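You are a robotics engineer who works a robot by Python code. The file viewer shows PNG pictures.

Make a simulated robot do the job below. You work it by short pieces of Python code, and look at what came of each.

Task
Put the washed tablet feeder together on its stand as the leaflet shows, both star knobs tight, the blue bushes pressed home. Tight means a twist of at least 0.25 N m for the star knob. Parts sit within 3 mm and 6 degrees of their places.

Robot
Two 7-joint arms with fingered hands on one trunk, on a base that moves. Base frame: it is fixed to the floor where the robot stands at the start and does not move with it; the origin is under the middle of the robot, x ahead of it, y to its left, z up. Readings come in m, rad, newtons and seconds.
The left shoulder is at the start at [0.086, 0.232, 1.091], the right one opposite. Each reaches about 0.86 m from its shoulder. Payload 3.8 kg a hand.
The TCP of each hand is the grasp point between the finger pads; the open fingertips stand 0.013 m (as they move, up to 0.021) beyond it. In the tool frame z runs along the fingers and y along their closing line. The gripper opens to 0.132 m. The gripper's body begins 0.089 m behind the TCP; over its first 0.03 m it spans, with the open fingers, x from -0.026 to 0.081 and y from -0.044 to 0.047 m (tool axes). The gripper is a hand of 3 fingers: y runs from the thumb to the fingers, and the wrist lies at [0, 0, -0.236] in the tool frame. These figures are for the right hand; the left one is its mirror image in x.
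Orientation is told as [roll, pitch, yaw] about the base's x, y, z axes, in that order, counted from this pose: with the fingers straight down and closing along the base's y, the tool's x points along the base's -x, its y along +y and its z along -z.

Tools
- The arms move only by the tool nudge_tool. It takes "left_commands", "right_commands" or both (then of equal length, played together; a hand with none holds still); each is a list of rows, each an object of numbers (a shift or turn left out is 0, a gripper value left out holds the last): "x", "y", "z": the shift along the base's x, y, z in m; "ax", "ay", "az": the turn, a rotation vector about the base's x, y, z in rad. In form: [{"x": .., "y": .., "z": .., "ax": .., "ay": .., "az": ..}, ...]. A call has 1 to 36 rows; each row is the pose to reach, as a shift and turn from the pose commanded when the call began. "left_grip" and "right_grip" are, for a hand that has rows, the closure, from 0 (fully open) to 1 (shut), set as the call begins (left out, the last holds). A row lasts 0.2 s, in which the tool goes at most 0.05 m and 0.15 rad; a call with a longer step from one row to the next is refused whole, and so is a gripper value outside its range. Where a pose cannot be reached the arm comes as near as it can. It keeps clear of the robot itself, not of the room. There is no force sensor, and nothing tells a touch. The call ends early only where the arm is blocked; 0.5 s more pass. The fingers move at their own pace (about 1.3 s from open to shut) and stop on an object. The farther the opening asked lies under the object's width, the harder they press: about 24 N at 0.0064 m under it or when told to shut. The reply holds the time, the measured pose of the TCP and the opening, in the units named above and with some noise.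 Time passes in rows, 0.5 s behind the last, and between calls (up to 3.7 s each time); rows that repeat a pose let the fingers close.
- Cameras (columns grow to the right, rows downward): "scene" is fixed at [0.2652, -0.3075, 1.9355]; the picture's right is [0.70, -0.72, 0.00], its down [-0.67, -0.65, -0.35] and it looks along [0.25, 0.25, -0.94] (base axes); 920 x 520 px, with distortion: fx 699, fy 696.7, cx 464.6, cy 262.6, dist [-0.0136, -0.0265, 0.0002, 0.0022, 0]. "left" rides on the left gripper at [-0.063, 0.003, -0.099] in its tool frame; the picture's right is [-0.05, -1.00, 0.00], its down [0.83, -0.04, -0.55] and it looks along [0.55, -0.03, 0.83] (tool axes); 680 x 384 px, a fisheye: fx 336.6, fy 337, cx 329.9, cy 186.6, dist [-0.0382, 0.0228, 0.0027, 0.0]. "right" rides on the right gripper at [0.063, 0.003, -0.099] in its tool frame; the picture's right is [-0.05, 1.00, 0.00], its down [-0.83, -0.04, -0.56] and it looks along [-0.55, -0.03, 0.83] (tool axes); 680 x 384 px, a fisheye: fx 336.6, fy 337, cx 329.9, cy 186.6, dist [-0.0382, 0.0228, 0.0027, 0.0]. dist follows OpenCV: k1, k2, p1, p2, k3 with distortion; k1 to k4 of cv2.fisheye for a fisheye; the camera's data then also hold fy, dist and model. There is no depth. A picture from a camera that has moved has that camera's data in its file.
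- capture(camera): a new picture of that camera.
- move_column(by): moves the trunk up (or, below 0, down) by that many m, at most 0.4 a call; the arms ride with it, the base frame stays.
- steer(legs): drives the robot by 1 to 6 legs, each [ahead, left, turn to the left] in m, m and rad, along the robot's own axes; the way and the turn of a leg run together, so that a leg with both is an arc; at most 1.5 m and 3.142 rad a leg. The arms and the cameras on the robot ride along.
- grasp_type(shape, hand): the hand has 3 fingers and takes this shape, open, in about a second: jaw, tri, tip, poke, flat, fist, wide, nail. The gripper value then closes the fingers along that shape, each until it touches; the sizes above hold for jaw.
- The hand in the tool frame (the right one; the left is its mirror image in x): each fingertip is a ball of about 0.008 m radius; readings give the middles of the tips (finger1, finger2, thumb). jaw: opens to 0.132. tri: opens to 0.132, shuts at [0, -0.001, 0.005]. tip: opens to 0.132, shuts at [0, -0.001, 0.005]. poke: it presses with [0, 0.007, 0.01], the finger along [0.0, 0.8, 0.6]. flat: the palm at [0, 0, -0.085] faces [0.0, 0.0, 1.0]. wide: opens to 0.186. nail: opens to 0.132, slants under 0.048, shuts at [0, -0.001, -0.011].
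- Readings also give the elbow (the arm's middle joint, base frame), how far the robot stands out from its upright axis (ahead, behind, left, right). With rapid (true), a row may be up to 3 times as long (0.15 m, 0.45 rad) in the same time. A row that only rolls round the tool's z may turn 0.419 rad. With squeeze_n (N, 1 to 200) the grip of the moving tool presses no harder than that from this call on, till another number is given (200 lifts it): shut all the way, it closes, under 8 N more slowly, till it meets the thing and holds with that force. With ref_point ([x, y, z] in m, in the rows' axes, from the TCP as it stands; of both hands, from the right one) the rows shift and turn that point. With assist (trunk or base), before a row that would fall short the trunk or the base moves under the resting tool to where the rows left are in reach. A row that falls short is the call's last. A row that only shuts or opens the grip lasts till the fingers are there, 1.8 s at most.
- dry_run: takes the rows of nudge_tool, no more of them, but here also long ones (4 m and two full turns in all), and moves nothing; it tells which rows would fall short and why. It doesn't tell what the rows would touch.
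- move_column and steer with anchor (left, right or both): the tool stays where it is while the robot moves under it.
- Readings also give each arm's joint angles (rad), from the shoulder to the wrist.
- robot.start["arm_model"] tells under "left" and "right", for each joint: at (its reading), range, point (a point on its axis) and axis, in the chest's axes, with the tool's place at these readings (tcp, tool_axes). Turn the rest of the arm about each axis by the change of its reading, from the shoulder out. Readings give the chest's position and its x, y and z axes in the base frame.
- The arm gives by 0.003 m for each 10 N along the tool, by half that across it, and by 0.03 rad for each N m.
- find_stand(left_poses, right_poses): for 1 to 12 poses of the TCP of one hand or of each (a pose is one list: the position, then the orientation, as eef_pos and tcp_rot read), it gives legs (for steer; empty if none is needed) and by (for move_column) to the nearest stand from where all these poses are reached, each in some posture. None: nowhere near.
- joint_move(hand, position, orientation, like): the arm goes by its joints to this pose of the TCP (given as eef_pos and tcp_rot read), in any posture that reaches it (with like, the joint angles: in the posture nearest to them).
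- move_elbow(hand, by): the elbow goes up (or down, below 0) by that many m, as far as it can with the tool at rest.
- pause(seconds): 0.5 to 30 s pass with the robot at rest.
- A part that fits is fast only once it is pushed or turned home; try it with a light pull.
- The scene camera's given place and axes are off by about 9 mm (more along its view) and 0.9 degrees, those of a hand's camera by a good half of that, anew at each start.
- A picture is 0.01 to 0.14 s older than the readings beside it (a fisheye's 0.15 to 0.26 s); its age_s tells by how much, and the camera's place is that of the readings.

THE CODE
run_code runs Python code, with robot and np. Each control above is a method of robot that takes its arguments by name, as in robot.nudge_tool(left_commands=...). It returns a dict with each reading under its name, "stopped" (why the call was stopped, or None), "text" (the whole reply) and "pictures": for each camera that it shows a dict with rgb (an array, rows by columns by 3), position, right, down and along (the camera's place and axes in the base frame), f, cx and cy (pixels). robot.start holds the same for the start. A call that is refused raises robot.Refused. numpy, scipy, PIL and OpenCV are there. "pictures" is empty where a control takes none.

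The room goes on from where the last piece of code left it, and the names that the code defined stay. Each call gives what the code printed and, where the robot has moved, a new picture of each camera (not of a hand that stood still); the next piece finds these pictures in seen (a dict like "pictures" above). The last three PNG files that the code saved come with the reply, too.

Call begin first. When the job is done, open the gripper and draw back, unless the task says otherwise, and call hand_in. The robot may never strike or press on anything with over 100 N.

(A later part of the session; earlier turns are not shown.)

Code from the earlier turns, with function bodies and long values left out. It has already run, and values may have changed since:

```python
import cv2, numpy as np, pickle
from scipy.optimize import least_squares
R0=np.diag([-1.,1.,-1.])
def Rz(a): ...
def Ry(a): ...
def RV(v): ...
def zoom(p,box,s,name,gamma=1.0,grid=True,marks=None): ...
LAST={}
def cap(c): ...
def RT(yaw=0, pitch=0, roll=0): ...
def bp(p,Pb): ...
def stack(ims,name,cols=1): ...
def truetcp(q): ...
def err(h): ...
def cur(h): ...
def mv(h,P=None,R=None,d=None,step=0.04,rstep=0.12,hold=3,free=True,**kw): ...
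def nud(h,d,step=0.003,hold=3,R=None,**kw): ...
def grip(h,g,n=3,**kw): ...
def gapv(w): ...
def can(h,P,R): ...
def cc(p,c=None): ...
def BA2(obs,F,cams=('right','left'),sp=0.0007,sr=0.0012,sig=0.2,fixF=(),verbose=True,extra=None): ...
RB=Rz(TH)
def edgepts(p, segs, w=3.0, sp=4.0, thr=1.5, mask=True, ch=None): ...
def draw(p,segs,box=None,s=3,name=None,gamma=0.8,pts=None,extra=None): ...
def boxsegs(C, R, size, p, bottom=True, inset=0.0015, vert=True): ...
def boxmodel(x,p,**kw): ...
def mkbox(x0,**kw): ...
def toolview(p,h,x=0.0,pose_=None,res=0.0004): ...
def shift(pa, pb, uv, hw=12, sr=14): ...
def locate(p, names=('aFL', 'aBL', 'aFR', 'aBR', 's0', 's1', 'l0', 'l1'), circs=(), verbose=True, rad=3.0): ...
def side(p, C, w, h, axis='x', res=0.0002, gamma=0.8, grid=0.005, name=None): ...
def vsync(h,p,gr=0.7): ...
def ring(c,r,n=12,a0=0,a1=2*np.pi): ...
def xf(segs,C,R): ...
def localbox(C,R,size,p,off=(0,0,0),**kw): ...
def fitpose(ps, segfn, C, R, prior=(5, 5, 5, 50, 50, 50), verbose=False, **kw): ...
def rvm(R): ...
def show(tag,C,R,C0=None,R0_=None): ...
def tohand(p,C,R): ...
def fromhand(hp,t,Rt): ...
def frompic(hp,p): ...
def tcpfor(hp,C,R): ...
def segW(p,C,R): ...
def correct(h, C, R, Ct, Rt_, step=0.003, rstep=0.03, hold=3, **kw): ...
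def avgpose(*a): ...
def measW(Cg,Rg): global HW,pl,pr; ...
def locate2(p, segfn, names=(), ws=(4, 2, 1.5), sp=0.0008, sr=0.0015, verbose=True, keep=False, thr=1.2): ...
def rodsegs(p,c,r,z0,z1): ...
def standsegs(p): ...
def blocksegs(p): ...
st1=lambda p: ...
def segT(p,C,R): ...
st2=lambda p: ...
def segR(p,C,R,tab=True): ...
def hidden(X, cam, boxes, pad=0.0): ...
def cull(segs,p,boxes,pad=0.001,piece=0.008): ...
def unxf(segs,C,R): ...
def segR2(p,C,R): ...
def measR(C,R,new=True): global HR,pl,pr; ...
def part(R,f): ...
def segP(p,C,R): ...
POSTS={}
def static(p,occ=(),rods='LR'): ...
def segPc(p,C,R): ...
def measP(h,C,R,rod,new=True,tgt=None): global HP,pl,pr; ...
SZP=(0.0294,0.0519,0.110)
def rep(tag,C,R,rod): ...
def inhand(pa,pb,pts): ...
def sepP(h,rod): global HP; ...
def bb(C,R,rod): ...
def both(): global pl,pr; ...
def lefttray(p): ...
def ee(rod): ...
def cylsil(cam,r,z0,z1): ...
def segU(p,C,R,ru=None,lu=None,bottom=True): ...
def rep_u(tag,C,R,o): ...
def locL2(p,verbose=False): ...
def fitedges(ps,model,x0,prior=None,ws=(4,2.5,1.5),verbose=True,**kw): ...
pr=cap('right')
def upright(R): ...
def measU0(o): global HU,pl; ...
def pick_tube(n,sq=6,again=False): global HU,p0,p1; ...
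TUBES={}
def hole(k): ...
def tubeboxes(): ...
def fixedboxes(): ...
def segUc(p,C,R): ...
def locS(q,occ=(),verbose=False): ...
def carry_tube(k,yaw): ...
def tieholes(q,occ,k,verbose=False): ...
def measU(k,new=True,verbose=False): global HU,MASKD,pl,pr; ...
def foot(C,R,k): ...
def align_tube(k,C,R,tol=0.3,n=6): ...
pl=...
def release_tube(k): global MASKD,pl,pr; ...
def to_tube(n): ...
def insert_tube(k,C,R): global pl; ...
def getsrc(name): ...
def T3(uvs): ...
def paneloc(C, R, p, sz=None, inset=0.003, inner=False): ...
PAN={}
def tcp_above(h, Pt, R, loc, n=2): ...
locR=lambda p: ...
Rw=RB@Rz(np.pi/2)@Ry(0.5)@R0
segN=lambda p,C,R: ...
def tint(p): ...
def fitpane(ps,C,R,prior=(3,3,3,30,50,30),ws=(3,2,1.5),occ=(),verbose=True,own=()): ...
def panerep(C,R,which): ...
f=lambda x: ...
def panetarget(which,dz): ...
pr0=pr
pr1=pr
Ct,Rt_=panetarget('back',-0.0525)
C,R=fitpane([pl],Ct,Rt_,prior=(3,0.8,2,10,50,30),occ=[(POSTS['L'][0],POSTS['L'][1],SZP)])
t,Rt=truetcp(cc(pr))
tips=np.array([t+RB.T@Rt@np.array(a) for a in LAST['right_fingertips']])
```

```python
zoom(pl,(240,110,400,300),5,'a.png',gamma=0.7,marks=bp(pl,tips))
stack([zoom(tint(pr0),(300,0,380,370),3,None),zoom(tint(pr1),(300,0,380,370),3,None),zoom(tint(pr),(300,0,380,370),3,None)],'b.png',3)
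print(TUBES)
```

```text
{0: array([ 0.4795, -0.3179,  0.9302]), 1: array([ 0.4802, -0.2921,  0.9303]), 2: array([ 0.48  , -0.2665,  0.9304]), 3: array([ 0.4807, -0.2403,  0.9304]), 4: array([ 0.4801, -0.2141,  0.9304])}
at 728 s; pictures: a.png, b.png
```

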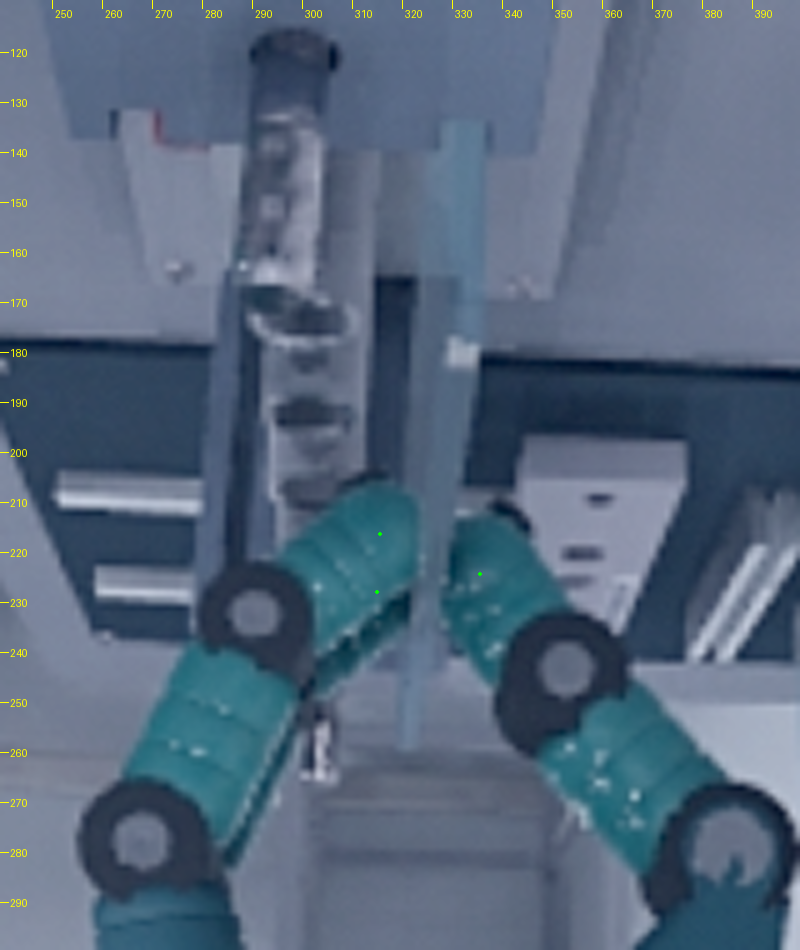

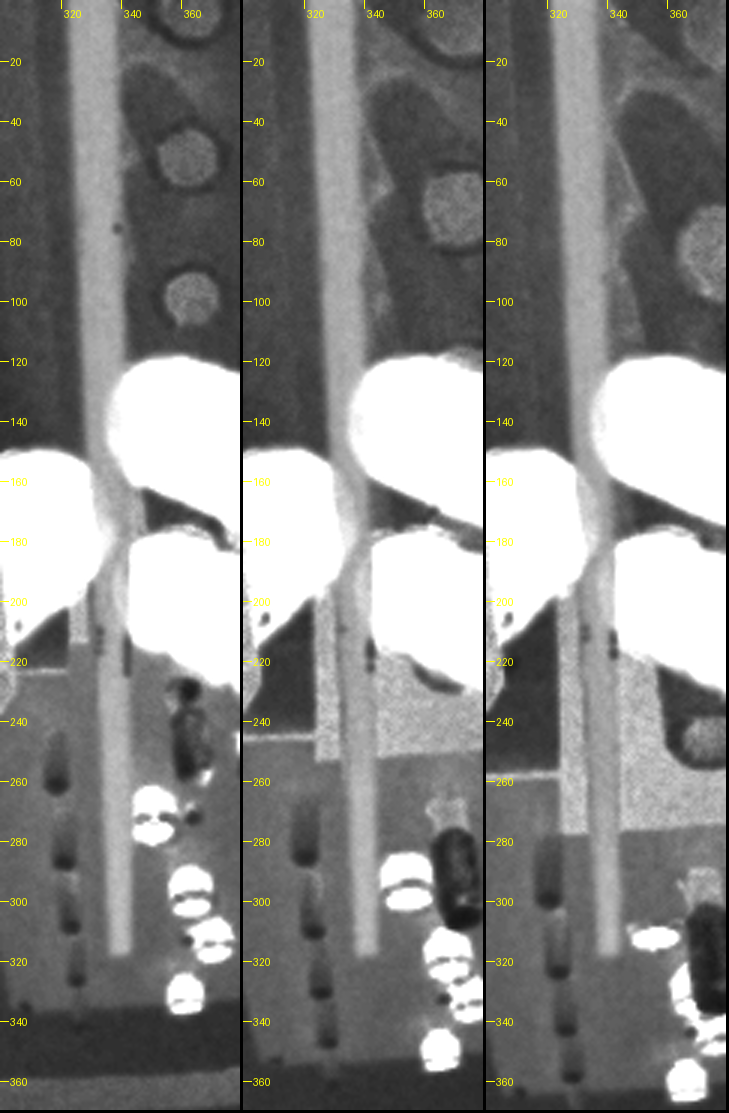

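```python
nud('right',(0,0,-4.3),step=0.002)
pb=cap('left')
grip('right',gapv(0.007),n=4)
both()
nud('right',(0,0,30),step=0.008)
pc_=cap('left'); locS(pc_,verbose=True)
Ct,Rt_=panetarget('back',-0.0797)
stack([zoom(pb,(240,110,400,300),4,None,gamma=0.7),draw(pc_,xf(paneloc(Ct,Rt_,pc_),Ct,Rt_),box=(240,110,400,300),s=4,gamma=0.7)],'a.png',2)
```

```text
right cmd [ 497.4 -265.4  943. ] err [ 0.1  0.4 -1. ] [-3. -1. -1.] gap 0.0 t 729.2
right cmd [ 497.4 -265.4  943. ] err [ 0.1  0.4 -0.7] [-3. -1. -1.] gap 0.0075 t 730.8
right cmd [ 497.4 -265.4  973. ] err [-0.9  0.8  0.4] [-3. -1. -1.] gap 0.0075 t 732.3
loc 433 n 223 2 [ 0.1  0.   0.3 -0.9  0.9 -1.4] med px 0.24
at 732 s; pictures: scene, right, a.png
```

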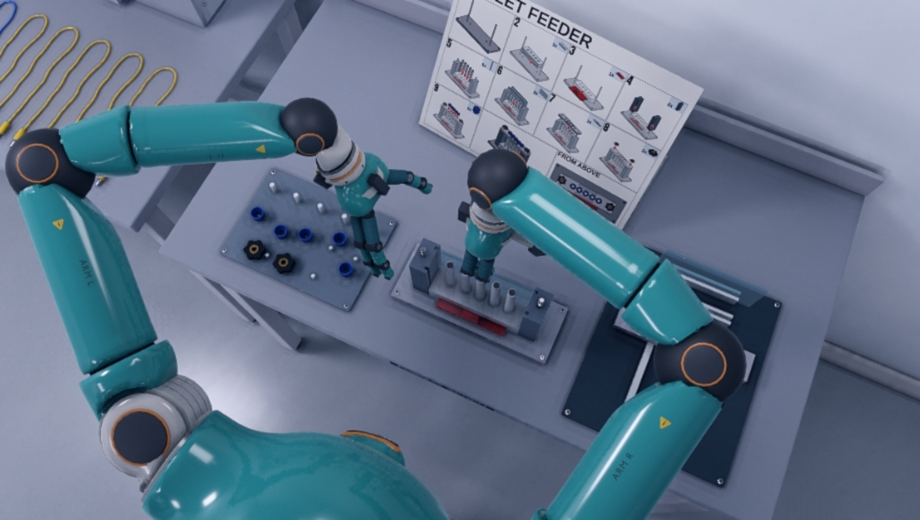

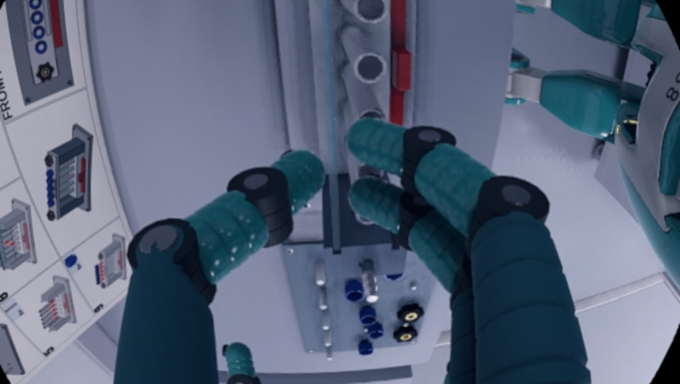

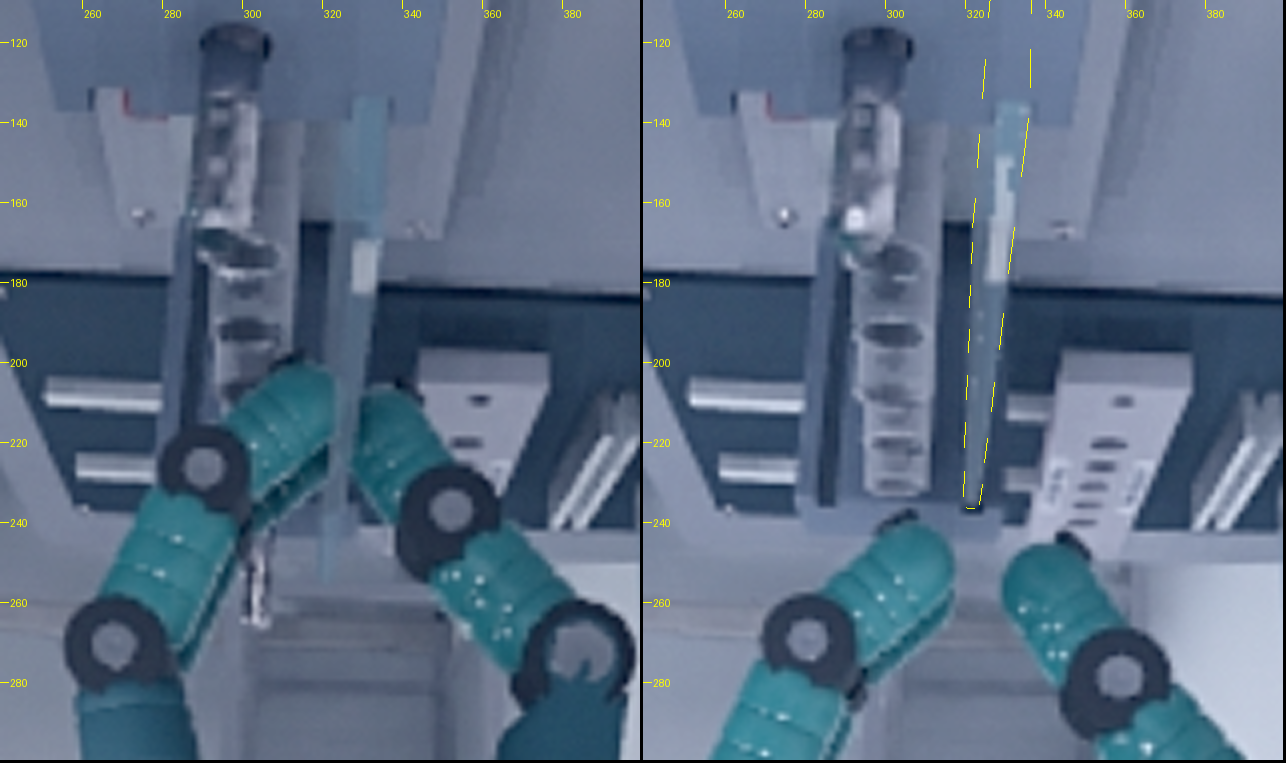

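```python
PANES={'back':panetarget('back',-0.0797)}
mv('right',(None,None,1.03))
Cn,Rn=PAN['far']
print(can('right',Cn,RT(np.pi/2)),can('right',Cn+[0,0,0.15],RT(np.pi/2)))
mv('right',(0.64,-0.5966,1.0),RT(np.pi/2),grip=gapv(0.016))
mv('right',(0.665,-0.5966,0.93),RT(np.pi/2))
p=tcp_above('right',Cn+[0.0002,0,0.018],RT(np.pi/2),locR,n=2)
mv('right',Cn+[0.0002,0,0.0003],RT(np.pi/2),step=0.006,free=False)
p0=locR(cap('right')); t,Rt=truetcp(cc(p0)); print((t*1000).round(1),rvm(RB.T@Rt@RT(np.pi/2).T@RB),Cn*1000)
draw(p0,xf(paneloc(Cn,Rn,p0),Cn,Rn),box=(240,60,440,340),s=4,name='a.png',gamma=0.7)
```

```text
right cmd [ 497.6 -265.2 1029.7] err [ 1.2  0.8 -1.4] [-4. -1. -1.] gap 0.0075 t 733.4
True True
OFF by [ 1.1293  4.1398 -1.6   ] [2.9956 2.0066 4.4067]
right cmd [ 641.1 -592.5  998.4] err [ 1.1  4.1 -1.6] [3. 2. 4.] gap 0.0154 t 736.1
right cmd [ 664.7 -597.   930.4] err [-1.6 -2.2  2.1] [-8. -1.  1.] gap 0.0154 t 737.2
loc 434 n 133 1 [-0.8  0.1 -0.4 -0.3  0.  -0.3] med px 0.23
  vision TCP [ 665.5 -599.4  906.4] cmd off [ 0.5 -2.5  2.6] [-6.7  1.   0.9]
loc 435 n 135 0 [-0.9 -0.1  0.3 -0.5  0.1 -0.7] med px 0.26
  vision TCP [ 665.5 -597.2  903. ] cmd off [ 0.2 -0.7 -0.4] [ 4.4 -2.3 -9.9]
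right cmd [ 665.4 -596.5  885.6] err [-0.   1.  -0.7] [-0.  3.  0.] gap 0.0154 t 741.4
loc 436 n 126 0 [ 0.1  0.5 -0.9 -0.5  1.3 -0.3] med px 0.28
[ 664.6 -596.7  884.3] [-0.4  4.2  0.9] [ 665.1686 -596.5416  885.3175]
at 741 s; pictures: scene, right, a.png
```

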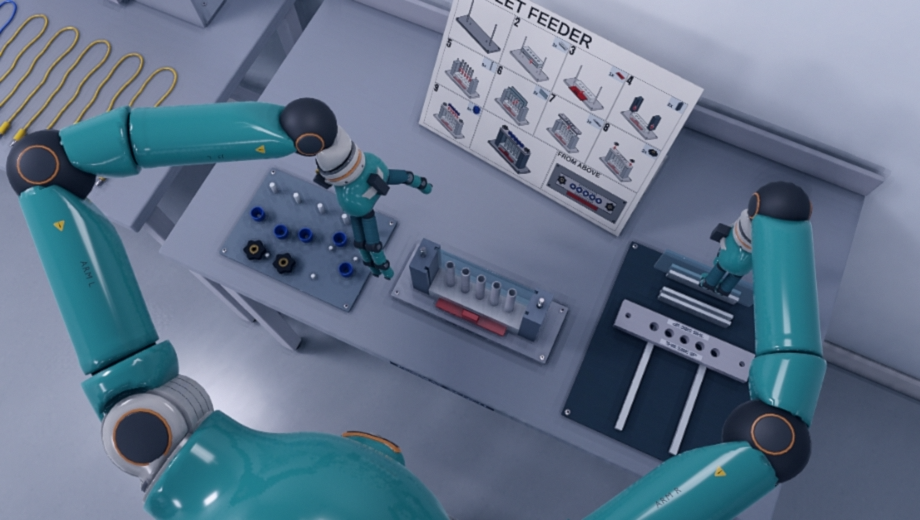

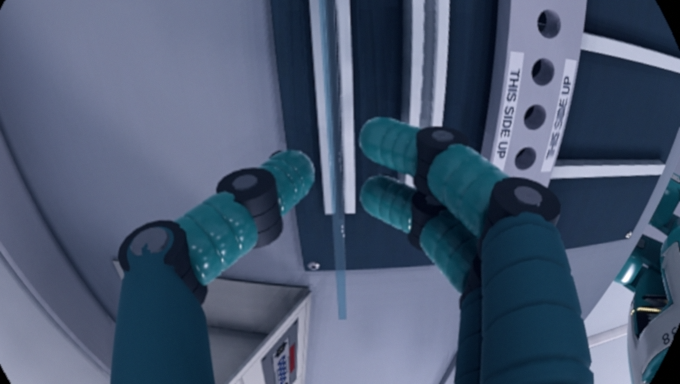

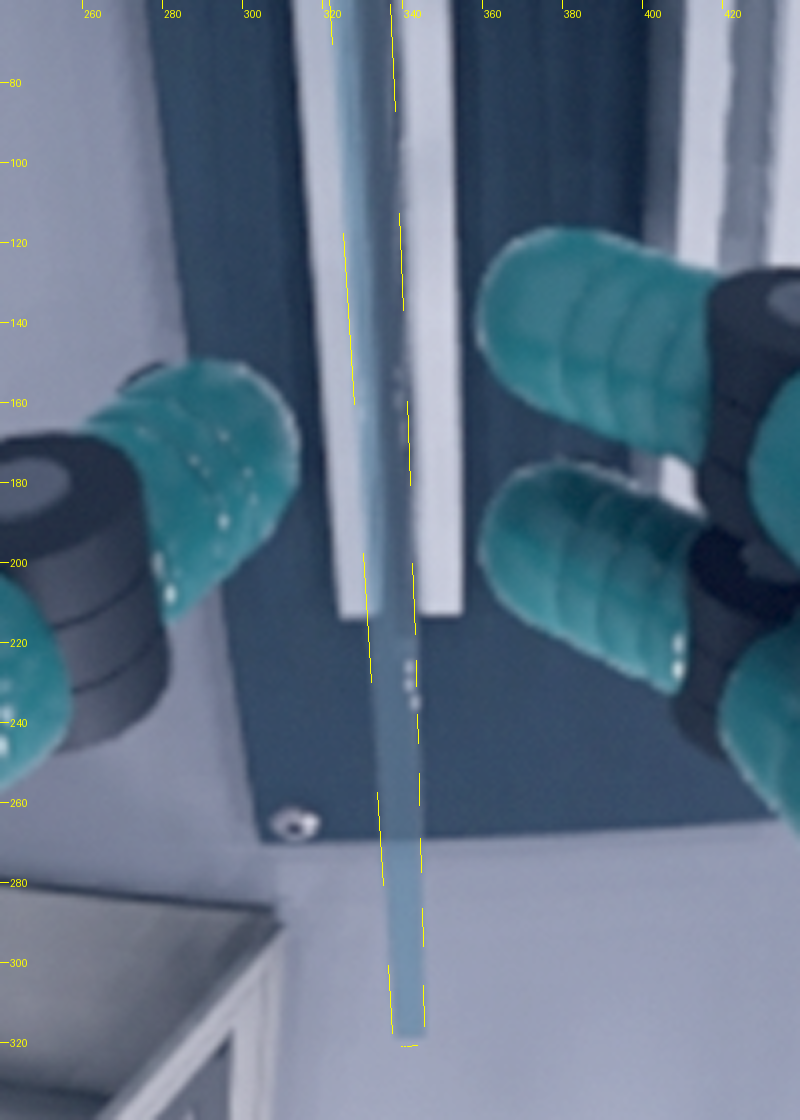

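```python
nud('right',(0,0,0.7),hold=2)
grip('right',1.0,n=5,squeeze_n=14)
p1=locR(cap('right')); print(LAST['right_fingertips'])
HN=tohand(p1,Cn,Rn); print(HN[0]*1000)
nud('right',(0,0,6),step=0.002,hold=0)
nud('right',(0,0,30),step=0.006)
p3=cap('right')
mv('right',(None,None,1.05),step=0.025)
mv('left',(0.45,-0.09,1.0),Rw)
mv('left',(0.38,-0.12,1.0),RB@Rz(2.1)@Ry(0.6)@R0)
mv('right',(0.4617,-0.2662,1.05),RB@Ry(0.05)@RB.T@RT(np.pi/2+0.007),step=0.025)
mv('right',(None,None,1.02),step=0.015)
both()
locS(pl,verbose=True); locS(pr,verbose=True); pa=pl
HN=(HN[0],RB.T@RT(np.pi/2).T@RB@np.eye(3)) if False else HN
C,R=frompic(HN,pr); R=Rz(-0.0077)
mv('left',(0.435,-0.10,1.0),Rw)
mv('left',(0.457,-0.135,0.975),Rw,step=0.02)
pl=locS(cap('left'),verbose=True)
stack([draw(tint(q),xf(paneloc(C,R,q),C,R),s=4) for q in(pa,pl)],'a.png',2)
stack([zoom(tint(q),(300,0,380,370),2,None) for q in(p1,p3,pr)],'b.png',3)
```

```text
right cmd [ 665.4 -596.5  886.3] err [-0.1  0.9 -1.3] [-0.  3.  0.] gap 0.0154 t 742.1
right cmd [ 665.4 -596.5  886.3] err [-0.1  0.9 -1.3] [ 0.  4. -2.] gap 0.0 t 743.7
loc 437 n 142 0 [ 0.2  0.5 -1.  -0.2  1.   0.3] med px 0.35
[[0.0128, 0.0066, 0.0049], [-0.0122, 0.007, 0.0053], [-0.0006, -0.0094, 0.0042]]
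[-0.426  -0.7413 -0.9121]
right cmd [ 665.4 -596.5  892.3] err [-1.6  1.4 -3.3] [ 0.  4. -2.] gap 0.0 t 744.5
right cmd [ 665.4 -596.5  922.3] err [-0.5 -0.9 -2. ] [ 0.  3. -2.] gap 0.0 t 746.2
right cmd [ 665.  -596.  1049.8] err [-1.7  2.5 -1. ] [-0.  3.  0.] gap 0.0 t 748.1
left cmd [449.6 -90.1 999.8] err [-2.2 -0.4 -1. ] [ 1. -2. -1.] gap 0.1306 t 749.2
left cmd [ 380.  -120.   999.7] err [-0.2 -0.2 -1.7] [ 0.  5. -1.] gap 0.1306 t 753.6
right cmd [ 461.4 -266.1 1049.5] err [-1.4  0.5 -2.5] [-2.  1. -1.] gap 0.0 t 757.4
right cmd [ 461.6 -265.9 1019.7] err [ 0.9  0.8 -1.7] [-2.  1. -0.] gap 0.0 t 758.5
loc 439 n 256 2 [ 0.5  0.1 -0.9  0.1 -1.   1.6] med px 0.18
loc 440 n 116 0 [ 0.6  0.6 -0.5 -0.6  0.1 -0.2] med px 0.19
left cmd [435.2 -99.7 999.6] err [ 0.8  1.7 -2. ] [-0.  1.  2.] gap 0.1306 t 760.2
left cmd [ 457.1 -135.1  974.8] err [ 0.7 -0.7 -1.1] [-1.  1.  2.] gap 0.1306 t 761.5
loc 441 n 225 2 [-1.   0.4  0.3 -0.4 -0.3  1.2] med px 0.21
at 762 s; pictures: scene, right, left, a.png, b.png
```

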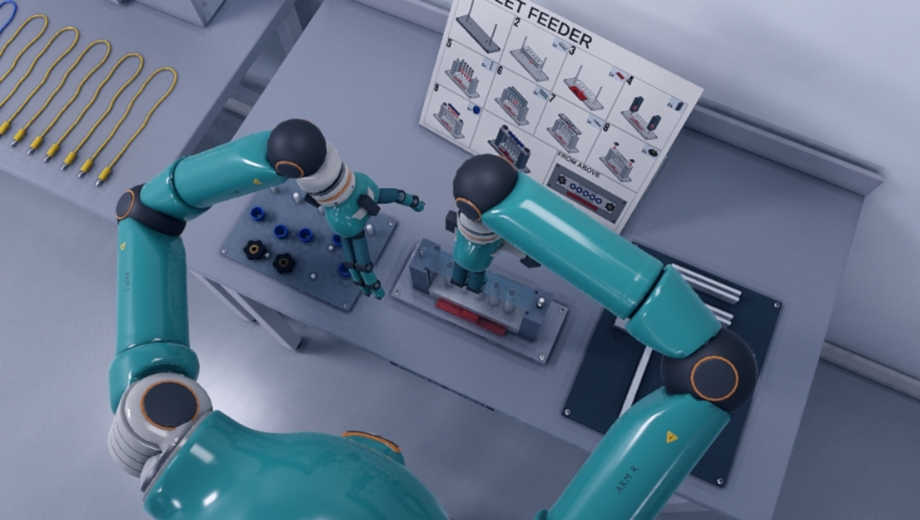

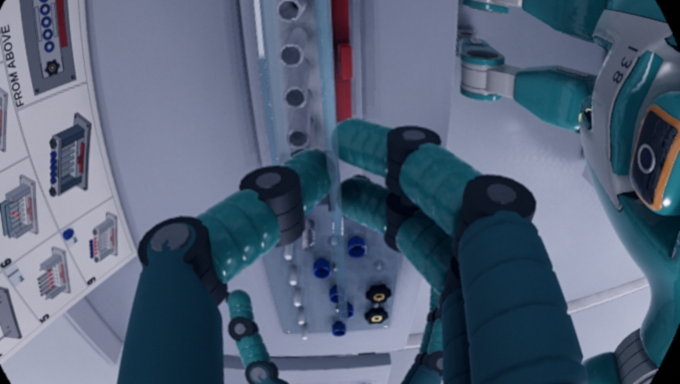

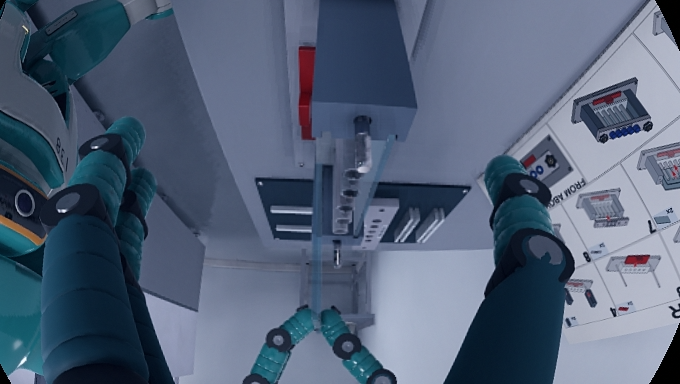

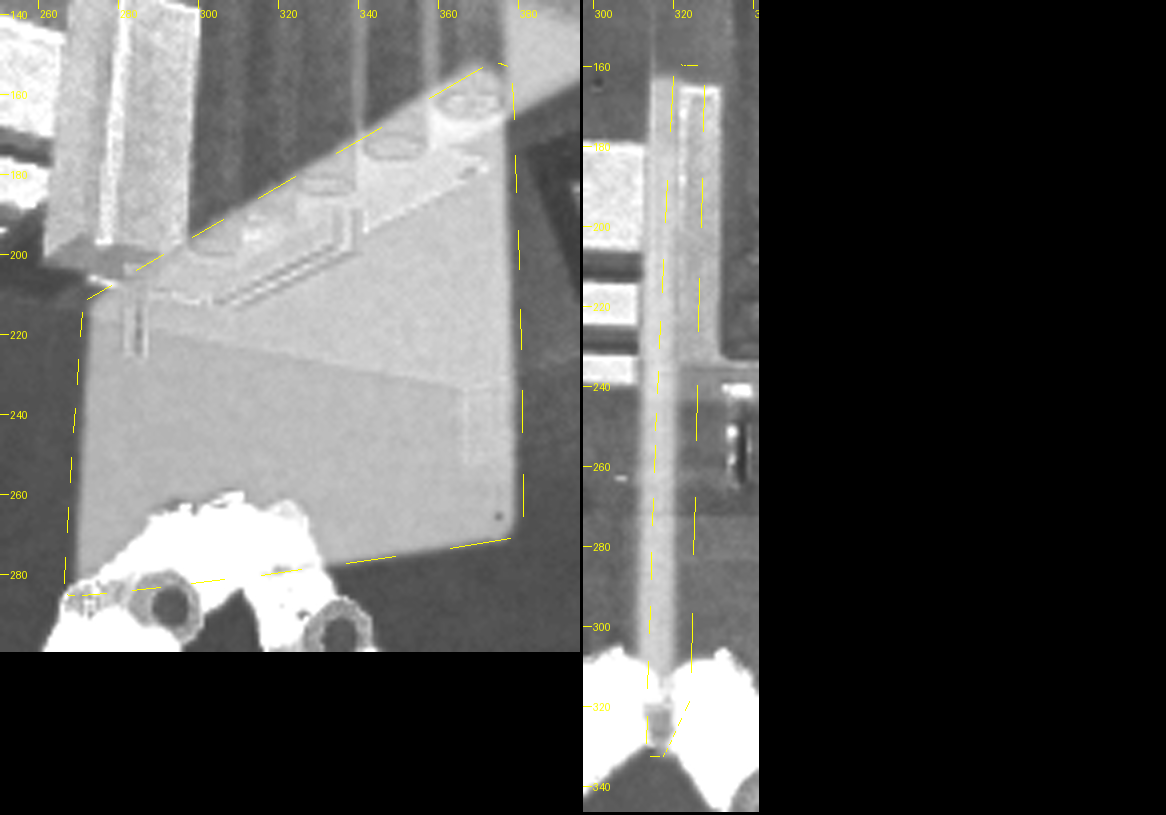

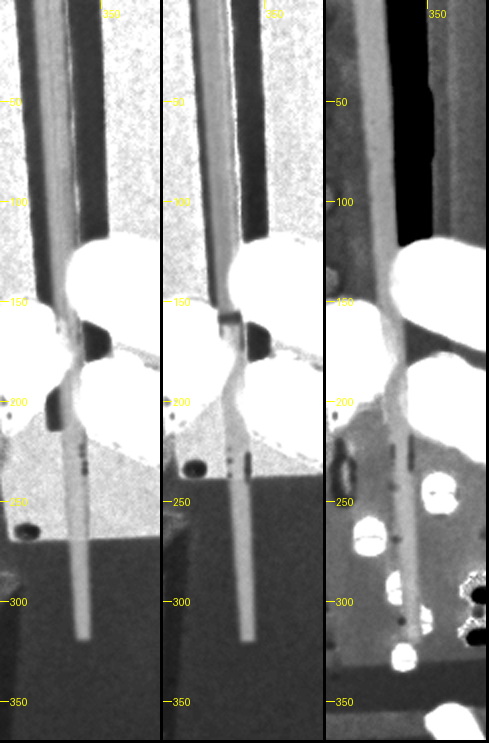

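```python
obs=[(pl,(0,.085,-.079),(318,163)),(pl,(0,.085,0),(316.3,319.5)),(pl,(0,-.085,0),(316,331)),(pa,(0.002,.085,-.079),(375.5,154)),(pa,(0.002,.085,0),(379,270)),(pa,(-0.002,-.085,0),(269.3,284)),(pa,(-.002,-.085,-.079),(273,211.5))]
C0,R0_=C,R
f=lambda x:np.r_[np.concatenate([bp(p,C0+x[:3]/1000+RV(x[3:]/1000)@R0_@np.array(a))[0]-u for p,a,u in obs]),x[:3]/5]
s=least_squares(f,np.zeros(6)); print(s.x.round(1),s.fun.round(1))
C,R=C0+s.x[:3]/1000,RV(s.x[3:]/1000)@R0_
C,R=fitpane([pa,pl],C,R,ws=(2,1.5)); show('pane',C,R); panerep(C,R,'front')
stack([draw(tint(q),xf(paneloc(C,R,q),C,R),s=4,pts=E) for q,E in zip((pa,pl),fitedges.E)],'b.png',2)
print(LAST['left_elbow'] if 'left_elbow' in LAST else [k for k in LAST])
```

```text
[ 0.3 -1.2 -0.2 10.6 15.5 21.6] [ 0.7 -1.8 -0.   0.2  1.8  0.6 -0.3 -0.6 -0.7  1.6 -1.4  0.3 -0.9 -0.3  0.1 -0.2 -0. ]
fit [ 0.27  1.14  0.09 -7.48 -8.78  8.57] sd [0.07 0.11 0.1  1.7  1.2  0.7 ] n 179 med px 0.28
pane [ 461.66 -267.4  1019.35] rot [ 3.   6.8 22.5]
   L bottom dx -3.09 clear y 2.99 dz 16.41 | top dx -2.55
   R bottom dx 1.93 clear y 1.05 dz 15.89 | top dx 2.47
[0.2584, 0.2963, 1.0128]
at 762 s; pictures: b.png
```

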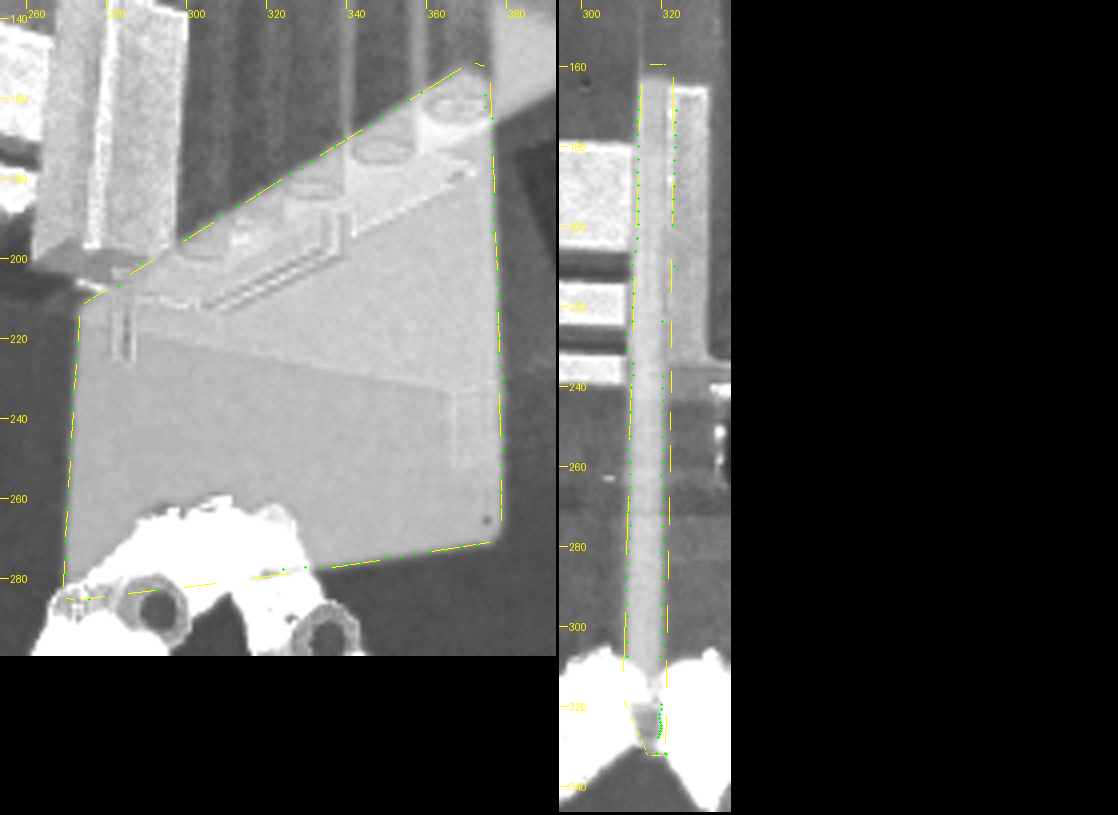

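```python
R=RV(np.array([3,7,17])/1000); C=np.array([0.4613,-0.2674,1.0196])
Ct,Rt_=panetarget('front',0.007)
correct('right',C,R,Ct,Rt_,step=0.004,rstep=0.02)
both(); locS(pl,verbose=True); locS(pr,verbose=True)
C,R=fitpane([pl],Ct,Rt_,prior=(3,0.8,0.8,5,50,30)); show('pane',C,R); panerep(C,R,'front'); E=fitedges.E[0]
C2,R2=fitpane([pr],C,R,prior=(3,0.8,0.8,5,3,30)); show('pane own',C2,R2); panerep(C2,R2,'front')
stack([draw(pl,xf(paneloc(C,R,pl),C,R),box=(280,110,370,330),s=5,gamma=0.7,pts=E),zoom(tint(pl),(280,110,370,330),5,None),draw(tint(pr),xf(paneloc(C2,R2,pr),C2,R2),box=(280,0,400,370),s=3,pts=fitedges.E[0])],'a.png',3)
```

```text
right cmd [ 462.  -264.8 1010.3] err [-1.  -0.5 -0.2] [3. 2. 3.] gap 0.0 t 762.8
loc 442 n 225 2 [-1.   0.5  0.3 -0.2 -0.2  1.4] med px 0.2
loc 443 n 119 0 [ 0.5  0.2 -1.   0.   0.2 -0.8] med px 0.17
fit [ 0.56 -0.02  0.13  0.36  5.44 13.23] sd [0.1  0.8  0.78 4.98 1.49 0.79] n 70 med px 0.26
pane [ 462.26 -266.22 1010.33] rot [0.3 5.4 6.3]
   L bottom dx -1.01 clear y 1.99 dz 7.16 | top dx -0.58
   R bottom dx 1.26 clear y 2.01 dz 7.10 | top dx 1.69
fit [-0.45 -0.06 -1.71  1.25  0.01 -6.  ] sd [0.02 0.66 0.41 4.12 3.   0.53] n 115 med px 0.22
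pane own [ 461.81 -266.27 1008.62] rot [1.6 5.4 0.3]
   L bottom dx -0.95 clear y 1.95 dz 5.56 | top dx -0.52
   R bottom dx 0.31 clear y 2.05 dz 5.28 | top dx 0.74
at 763 s; pictures: scene, right, a.png
```

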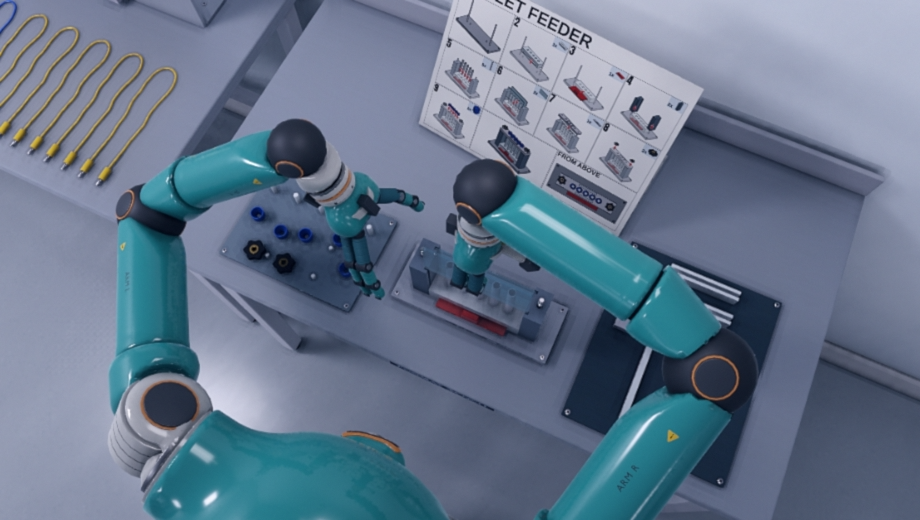

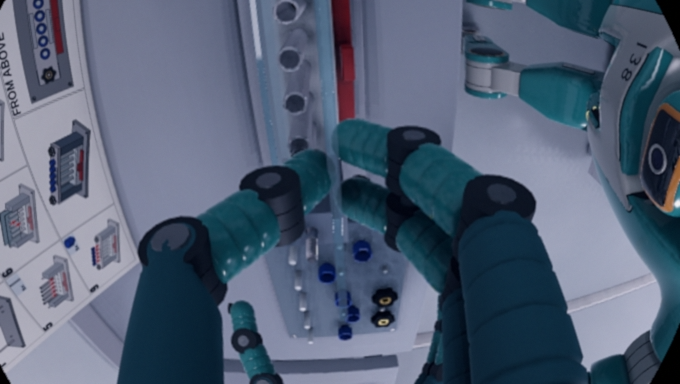

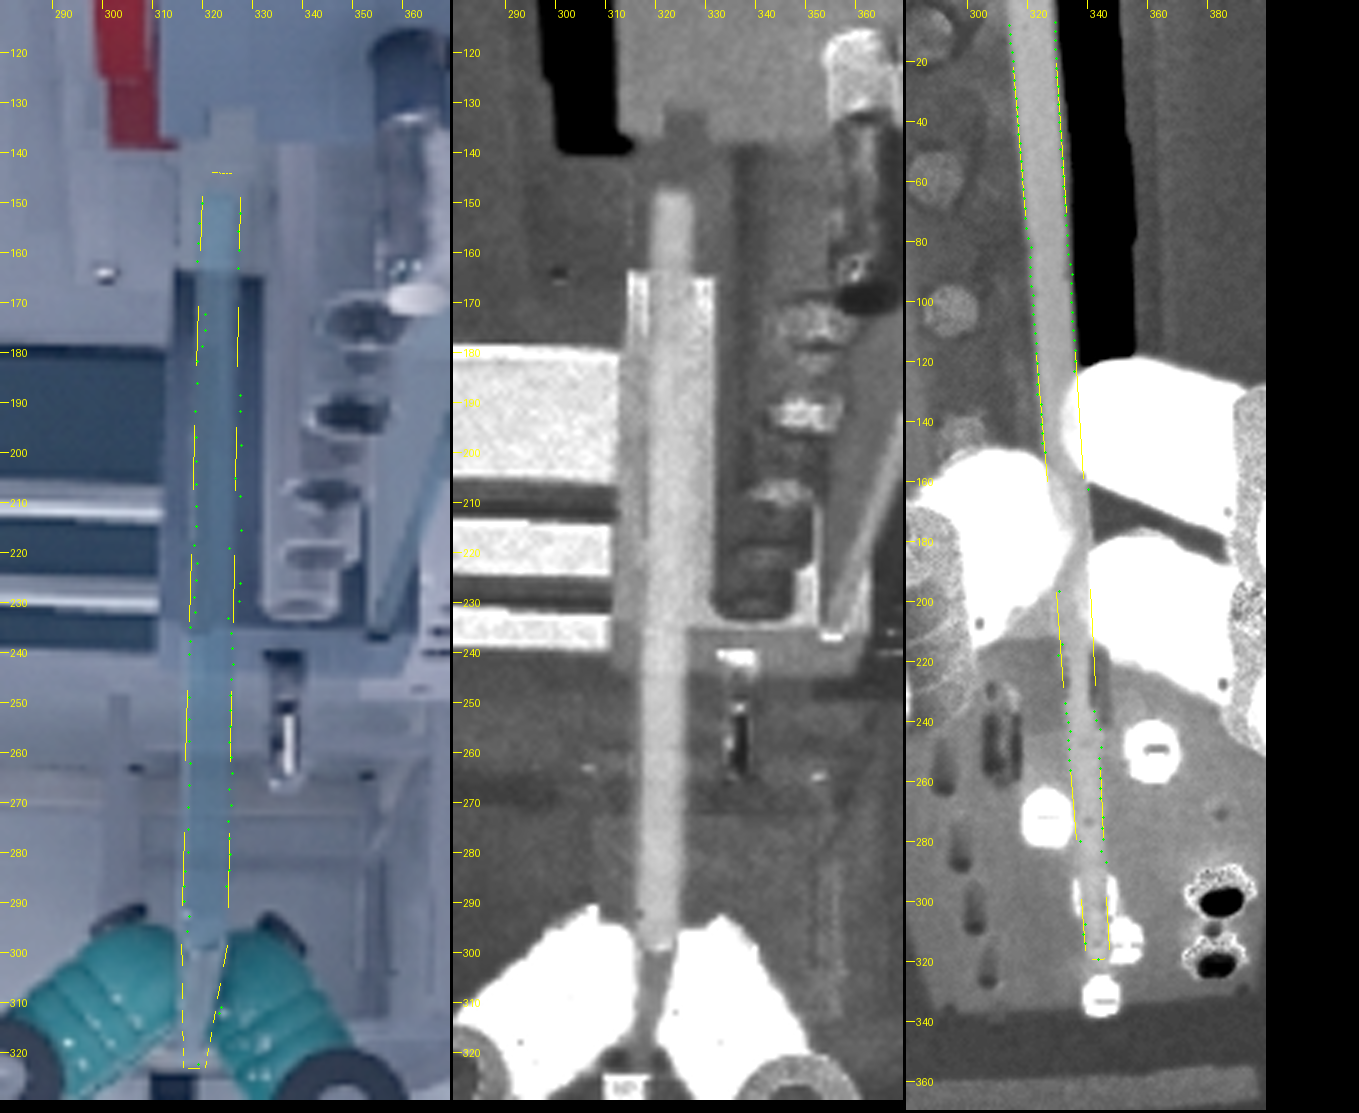

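```python
t,Rt=cur('right')
nud('right',(0.3,0,-4),R=Rz(-0.0075)@Rt)
nud('left',(-9,0,0),step=0.005)
both(); locS(pl,verbose=True); locS(pr,verbose=True)
Ct,Rt_=panetarget('front',0.004)
C,R=fitpane([pl],Ct,Rt_,prior=(3,0.8,0.8,5,50,30)); show('pane',C,R); panerep(C,R,'front'); E=fitedges.E[0]
C2,R2=fitpane([pr],C,R,prior=(3,0.8,0.8,5,3,30)); show('pane own',C2,R2); panerep(C2,R2,'front')
stack([draw(pl,xf(paneloc(C,R,pl),C,R),box=(290,110,380,330),s=5,gamma=0.7,pts=E),zoom(tint(pl),(290,110,380,330),5,None),draw(tint(pr),xf(paneloc(C2,R2,pr),C2,R2),box=(280,0,400,370),s=3,pts=fitedges.E[0])],'a.png',3)
```

```text
right cmd [ 462.3 -264.8 1006.3] err [-0.5 -0.  -1.1] [5. 2. 2.] gap 0.0 t 763.9
left cmd [ 448.1 -135.1  974.8] err [ 0.2 -0.1 -1.6] [-1.  1.  2.] gap 0.1306 t 765.0
loc 444 n 217 1 [ 0.2  0.2  0.  -1.2 -1.2  0.1] med px 0.28
loc 445 n 117 0 [ 0.8  1.9 -1.3 -1.7  0.2 -0.3] med px 0.13
fit [ 1.09 -0.5   1.02  1.84 12.87 -1.34] sd [0.11 0.56 0.29 4.21 1.77 0.87] n 66 med px 0.21
pane [ 462.79 -266.7  1008.22] rot [ 1.8 12.9 -8.2]
   L bottom dx 0.18 clear y 2.36 dz 5.17 | top dx 1.19
   R bottom dx -0.02 clear y 1.64 dz 4.88 | top dx 0.99
fit [-0.34 -0.17 -2.56  2.22  0.03 -0.49] sd [0.02 0.66 0.42 4.14 3.   0.54] n 118 med px 0.28
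pane own [ 462.45 -266.88 1005.65] rot [ 4.  12.9 -8.7]
   L bottom dx -0.12 clear y 2.36 dz 2.80 | top dx 0.90
   R bottom dx -0.41 clear y 1.65 dz 2.12 | top dx 0.61
at 765 s; pictures: scene, right, left, a.png
```

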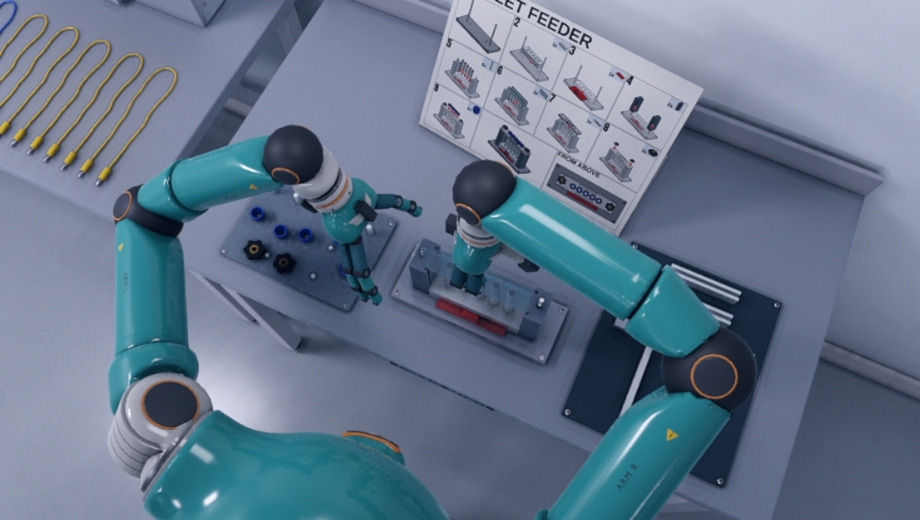

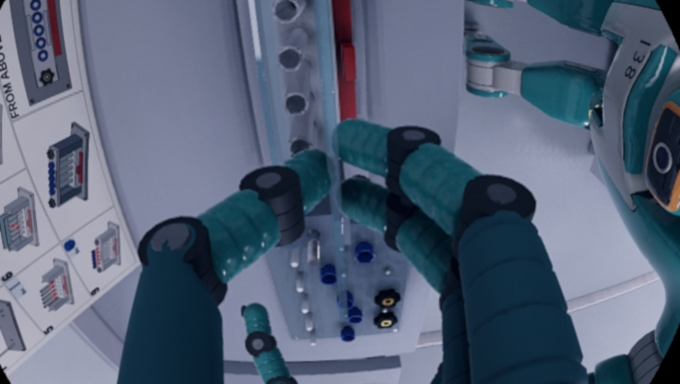

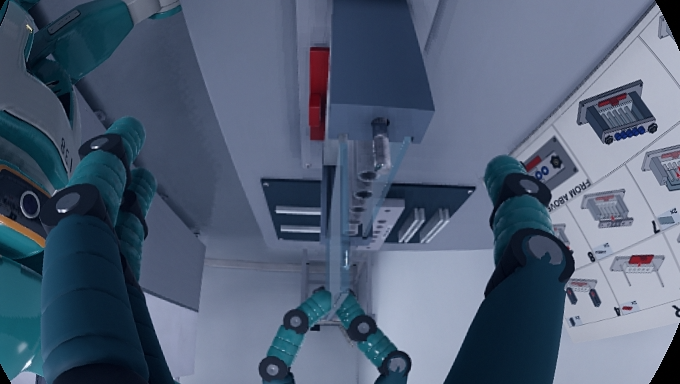

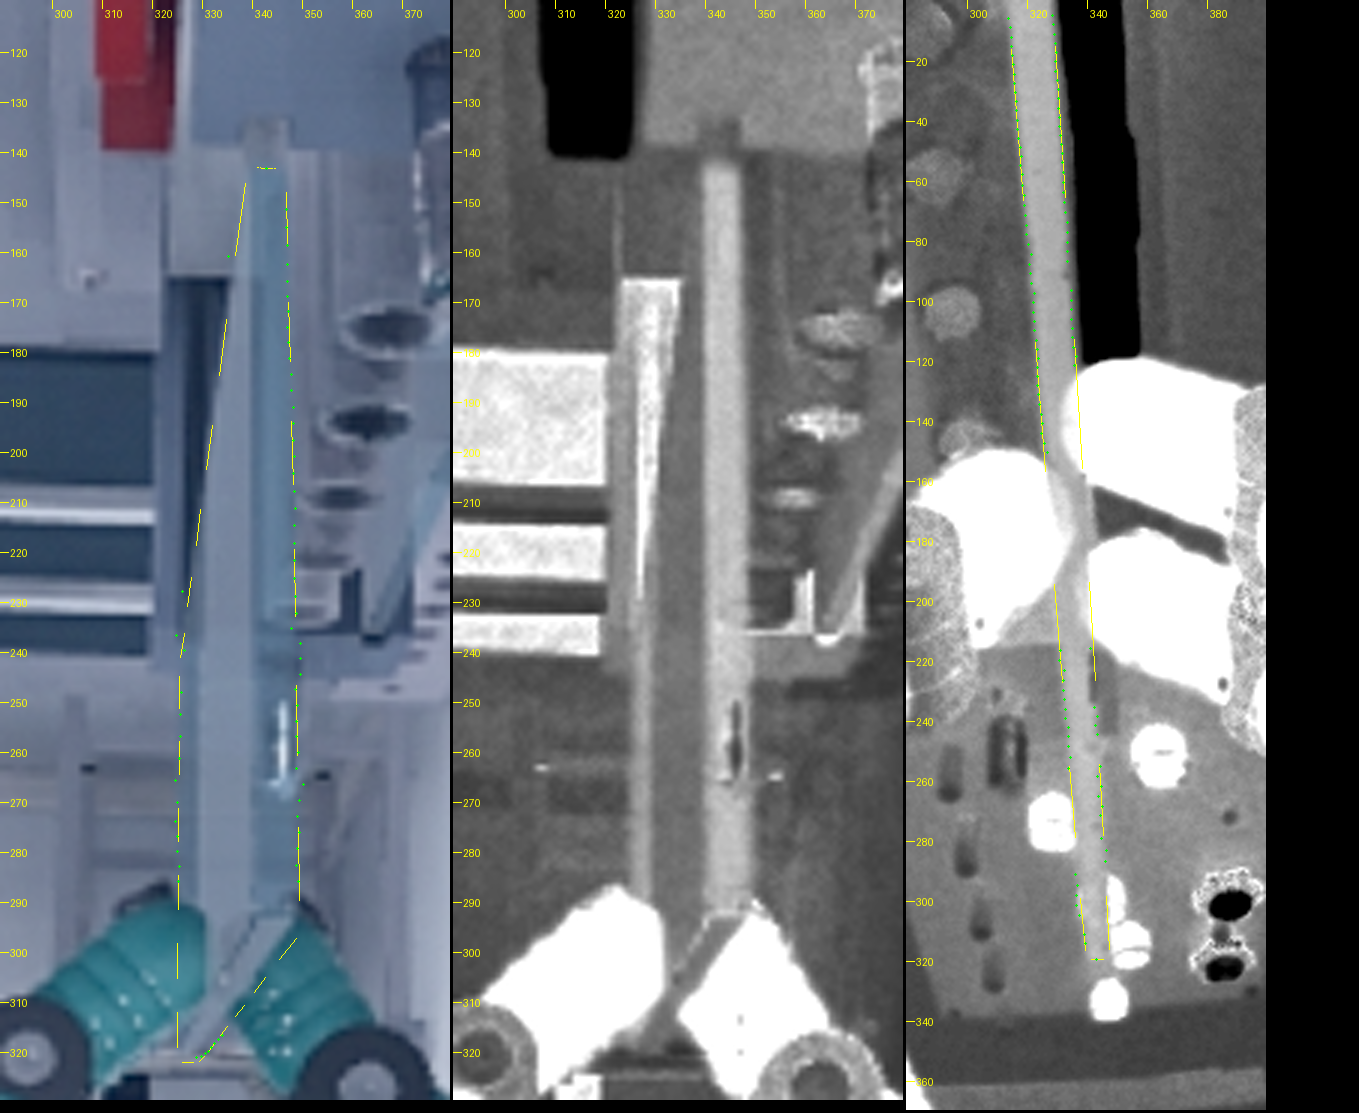

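```python
pr0=pr
nud('right',(0,0,-8),step=0.0015)
both(); pr1=pr
print(shift(tint(pr0),tint(pr1),(343,314),hw=5,sr=5))
locS(pl,verbose=True)
Ct,Rt_=panetarget('front',-0.0035)
C,R=fitpane([pl],Ct,RV(np.array([0,0.01,0]))@Rt_,prior=(3,0.8,2,10,50,30),occ=[(POSTS['L'][0],POSTS['L'][1],SZP)]); show('pane',C,R); panerep(C,R,'front')
stack([draw(pl,xf(paneloc(C,R,pl),C,R),box=(290,110,380,330),s=5,gamma=0.7,pts=fitedges.E[0]),zoom(pr0,(300,0,380,370),3,None,gamma=0.7),zoom(pr,(300,0,380,370),3,None,gamma=0.7)],'a.png',3)
```

```text
right cmd [ 462.3 -264.8  998.3] err [ 0.1 -1.2 -0.3] [5. 2. 2.] gap 0.0 t 766.9
[0.84 3.91 0.84]
loc 446 n 225 1 [ 0.3  0.2  0.2 -1.  -1.4 -0.4] med px 0.26
fit [ -0.64   0.11  -3.84   5.23  -9.96 -19.02] sd [0.18 0.75 0.42 5.49 1.79 1.79] n 62 med px 0.18
pane [ 461.06 -266.09  995.86] rot [  5.3   0.1 -25.9]
   L bottom dx 0.96 clear y 1.50 dz -6.88 | top dx 0.96
   R bottom dx -2.24 clear y 2.56 dz -7.79 | top dx -2.24
at 767 s; pictures: scene, right, a.png
```

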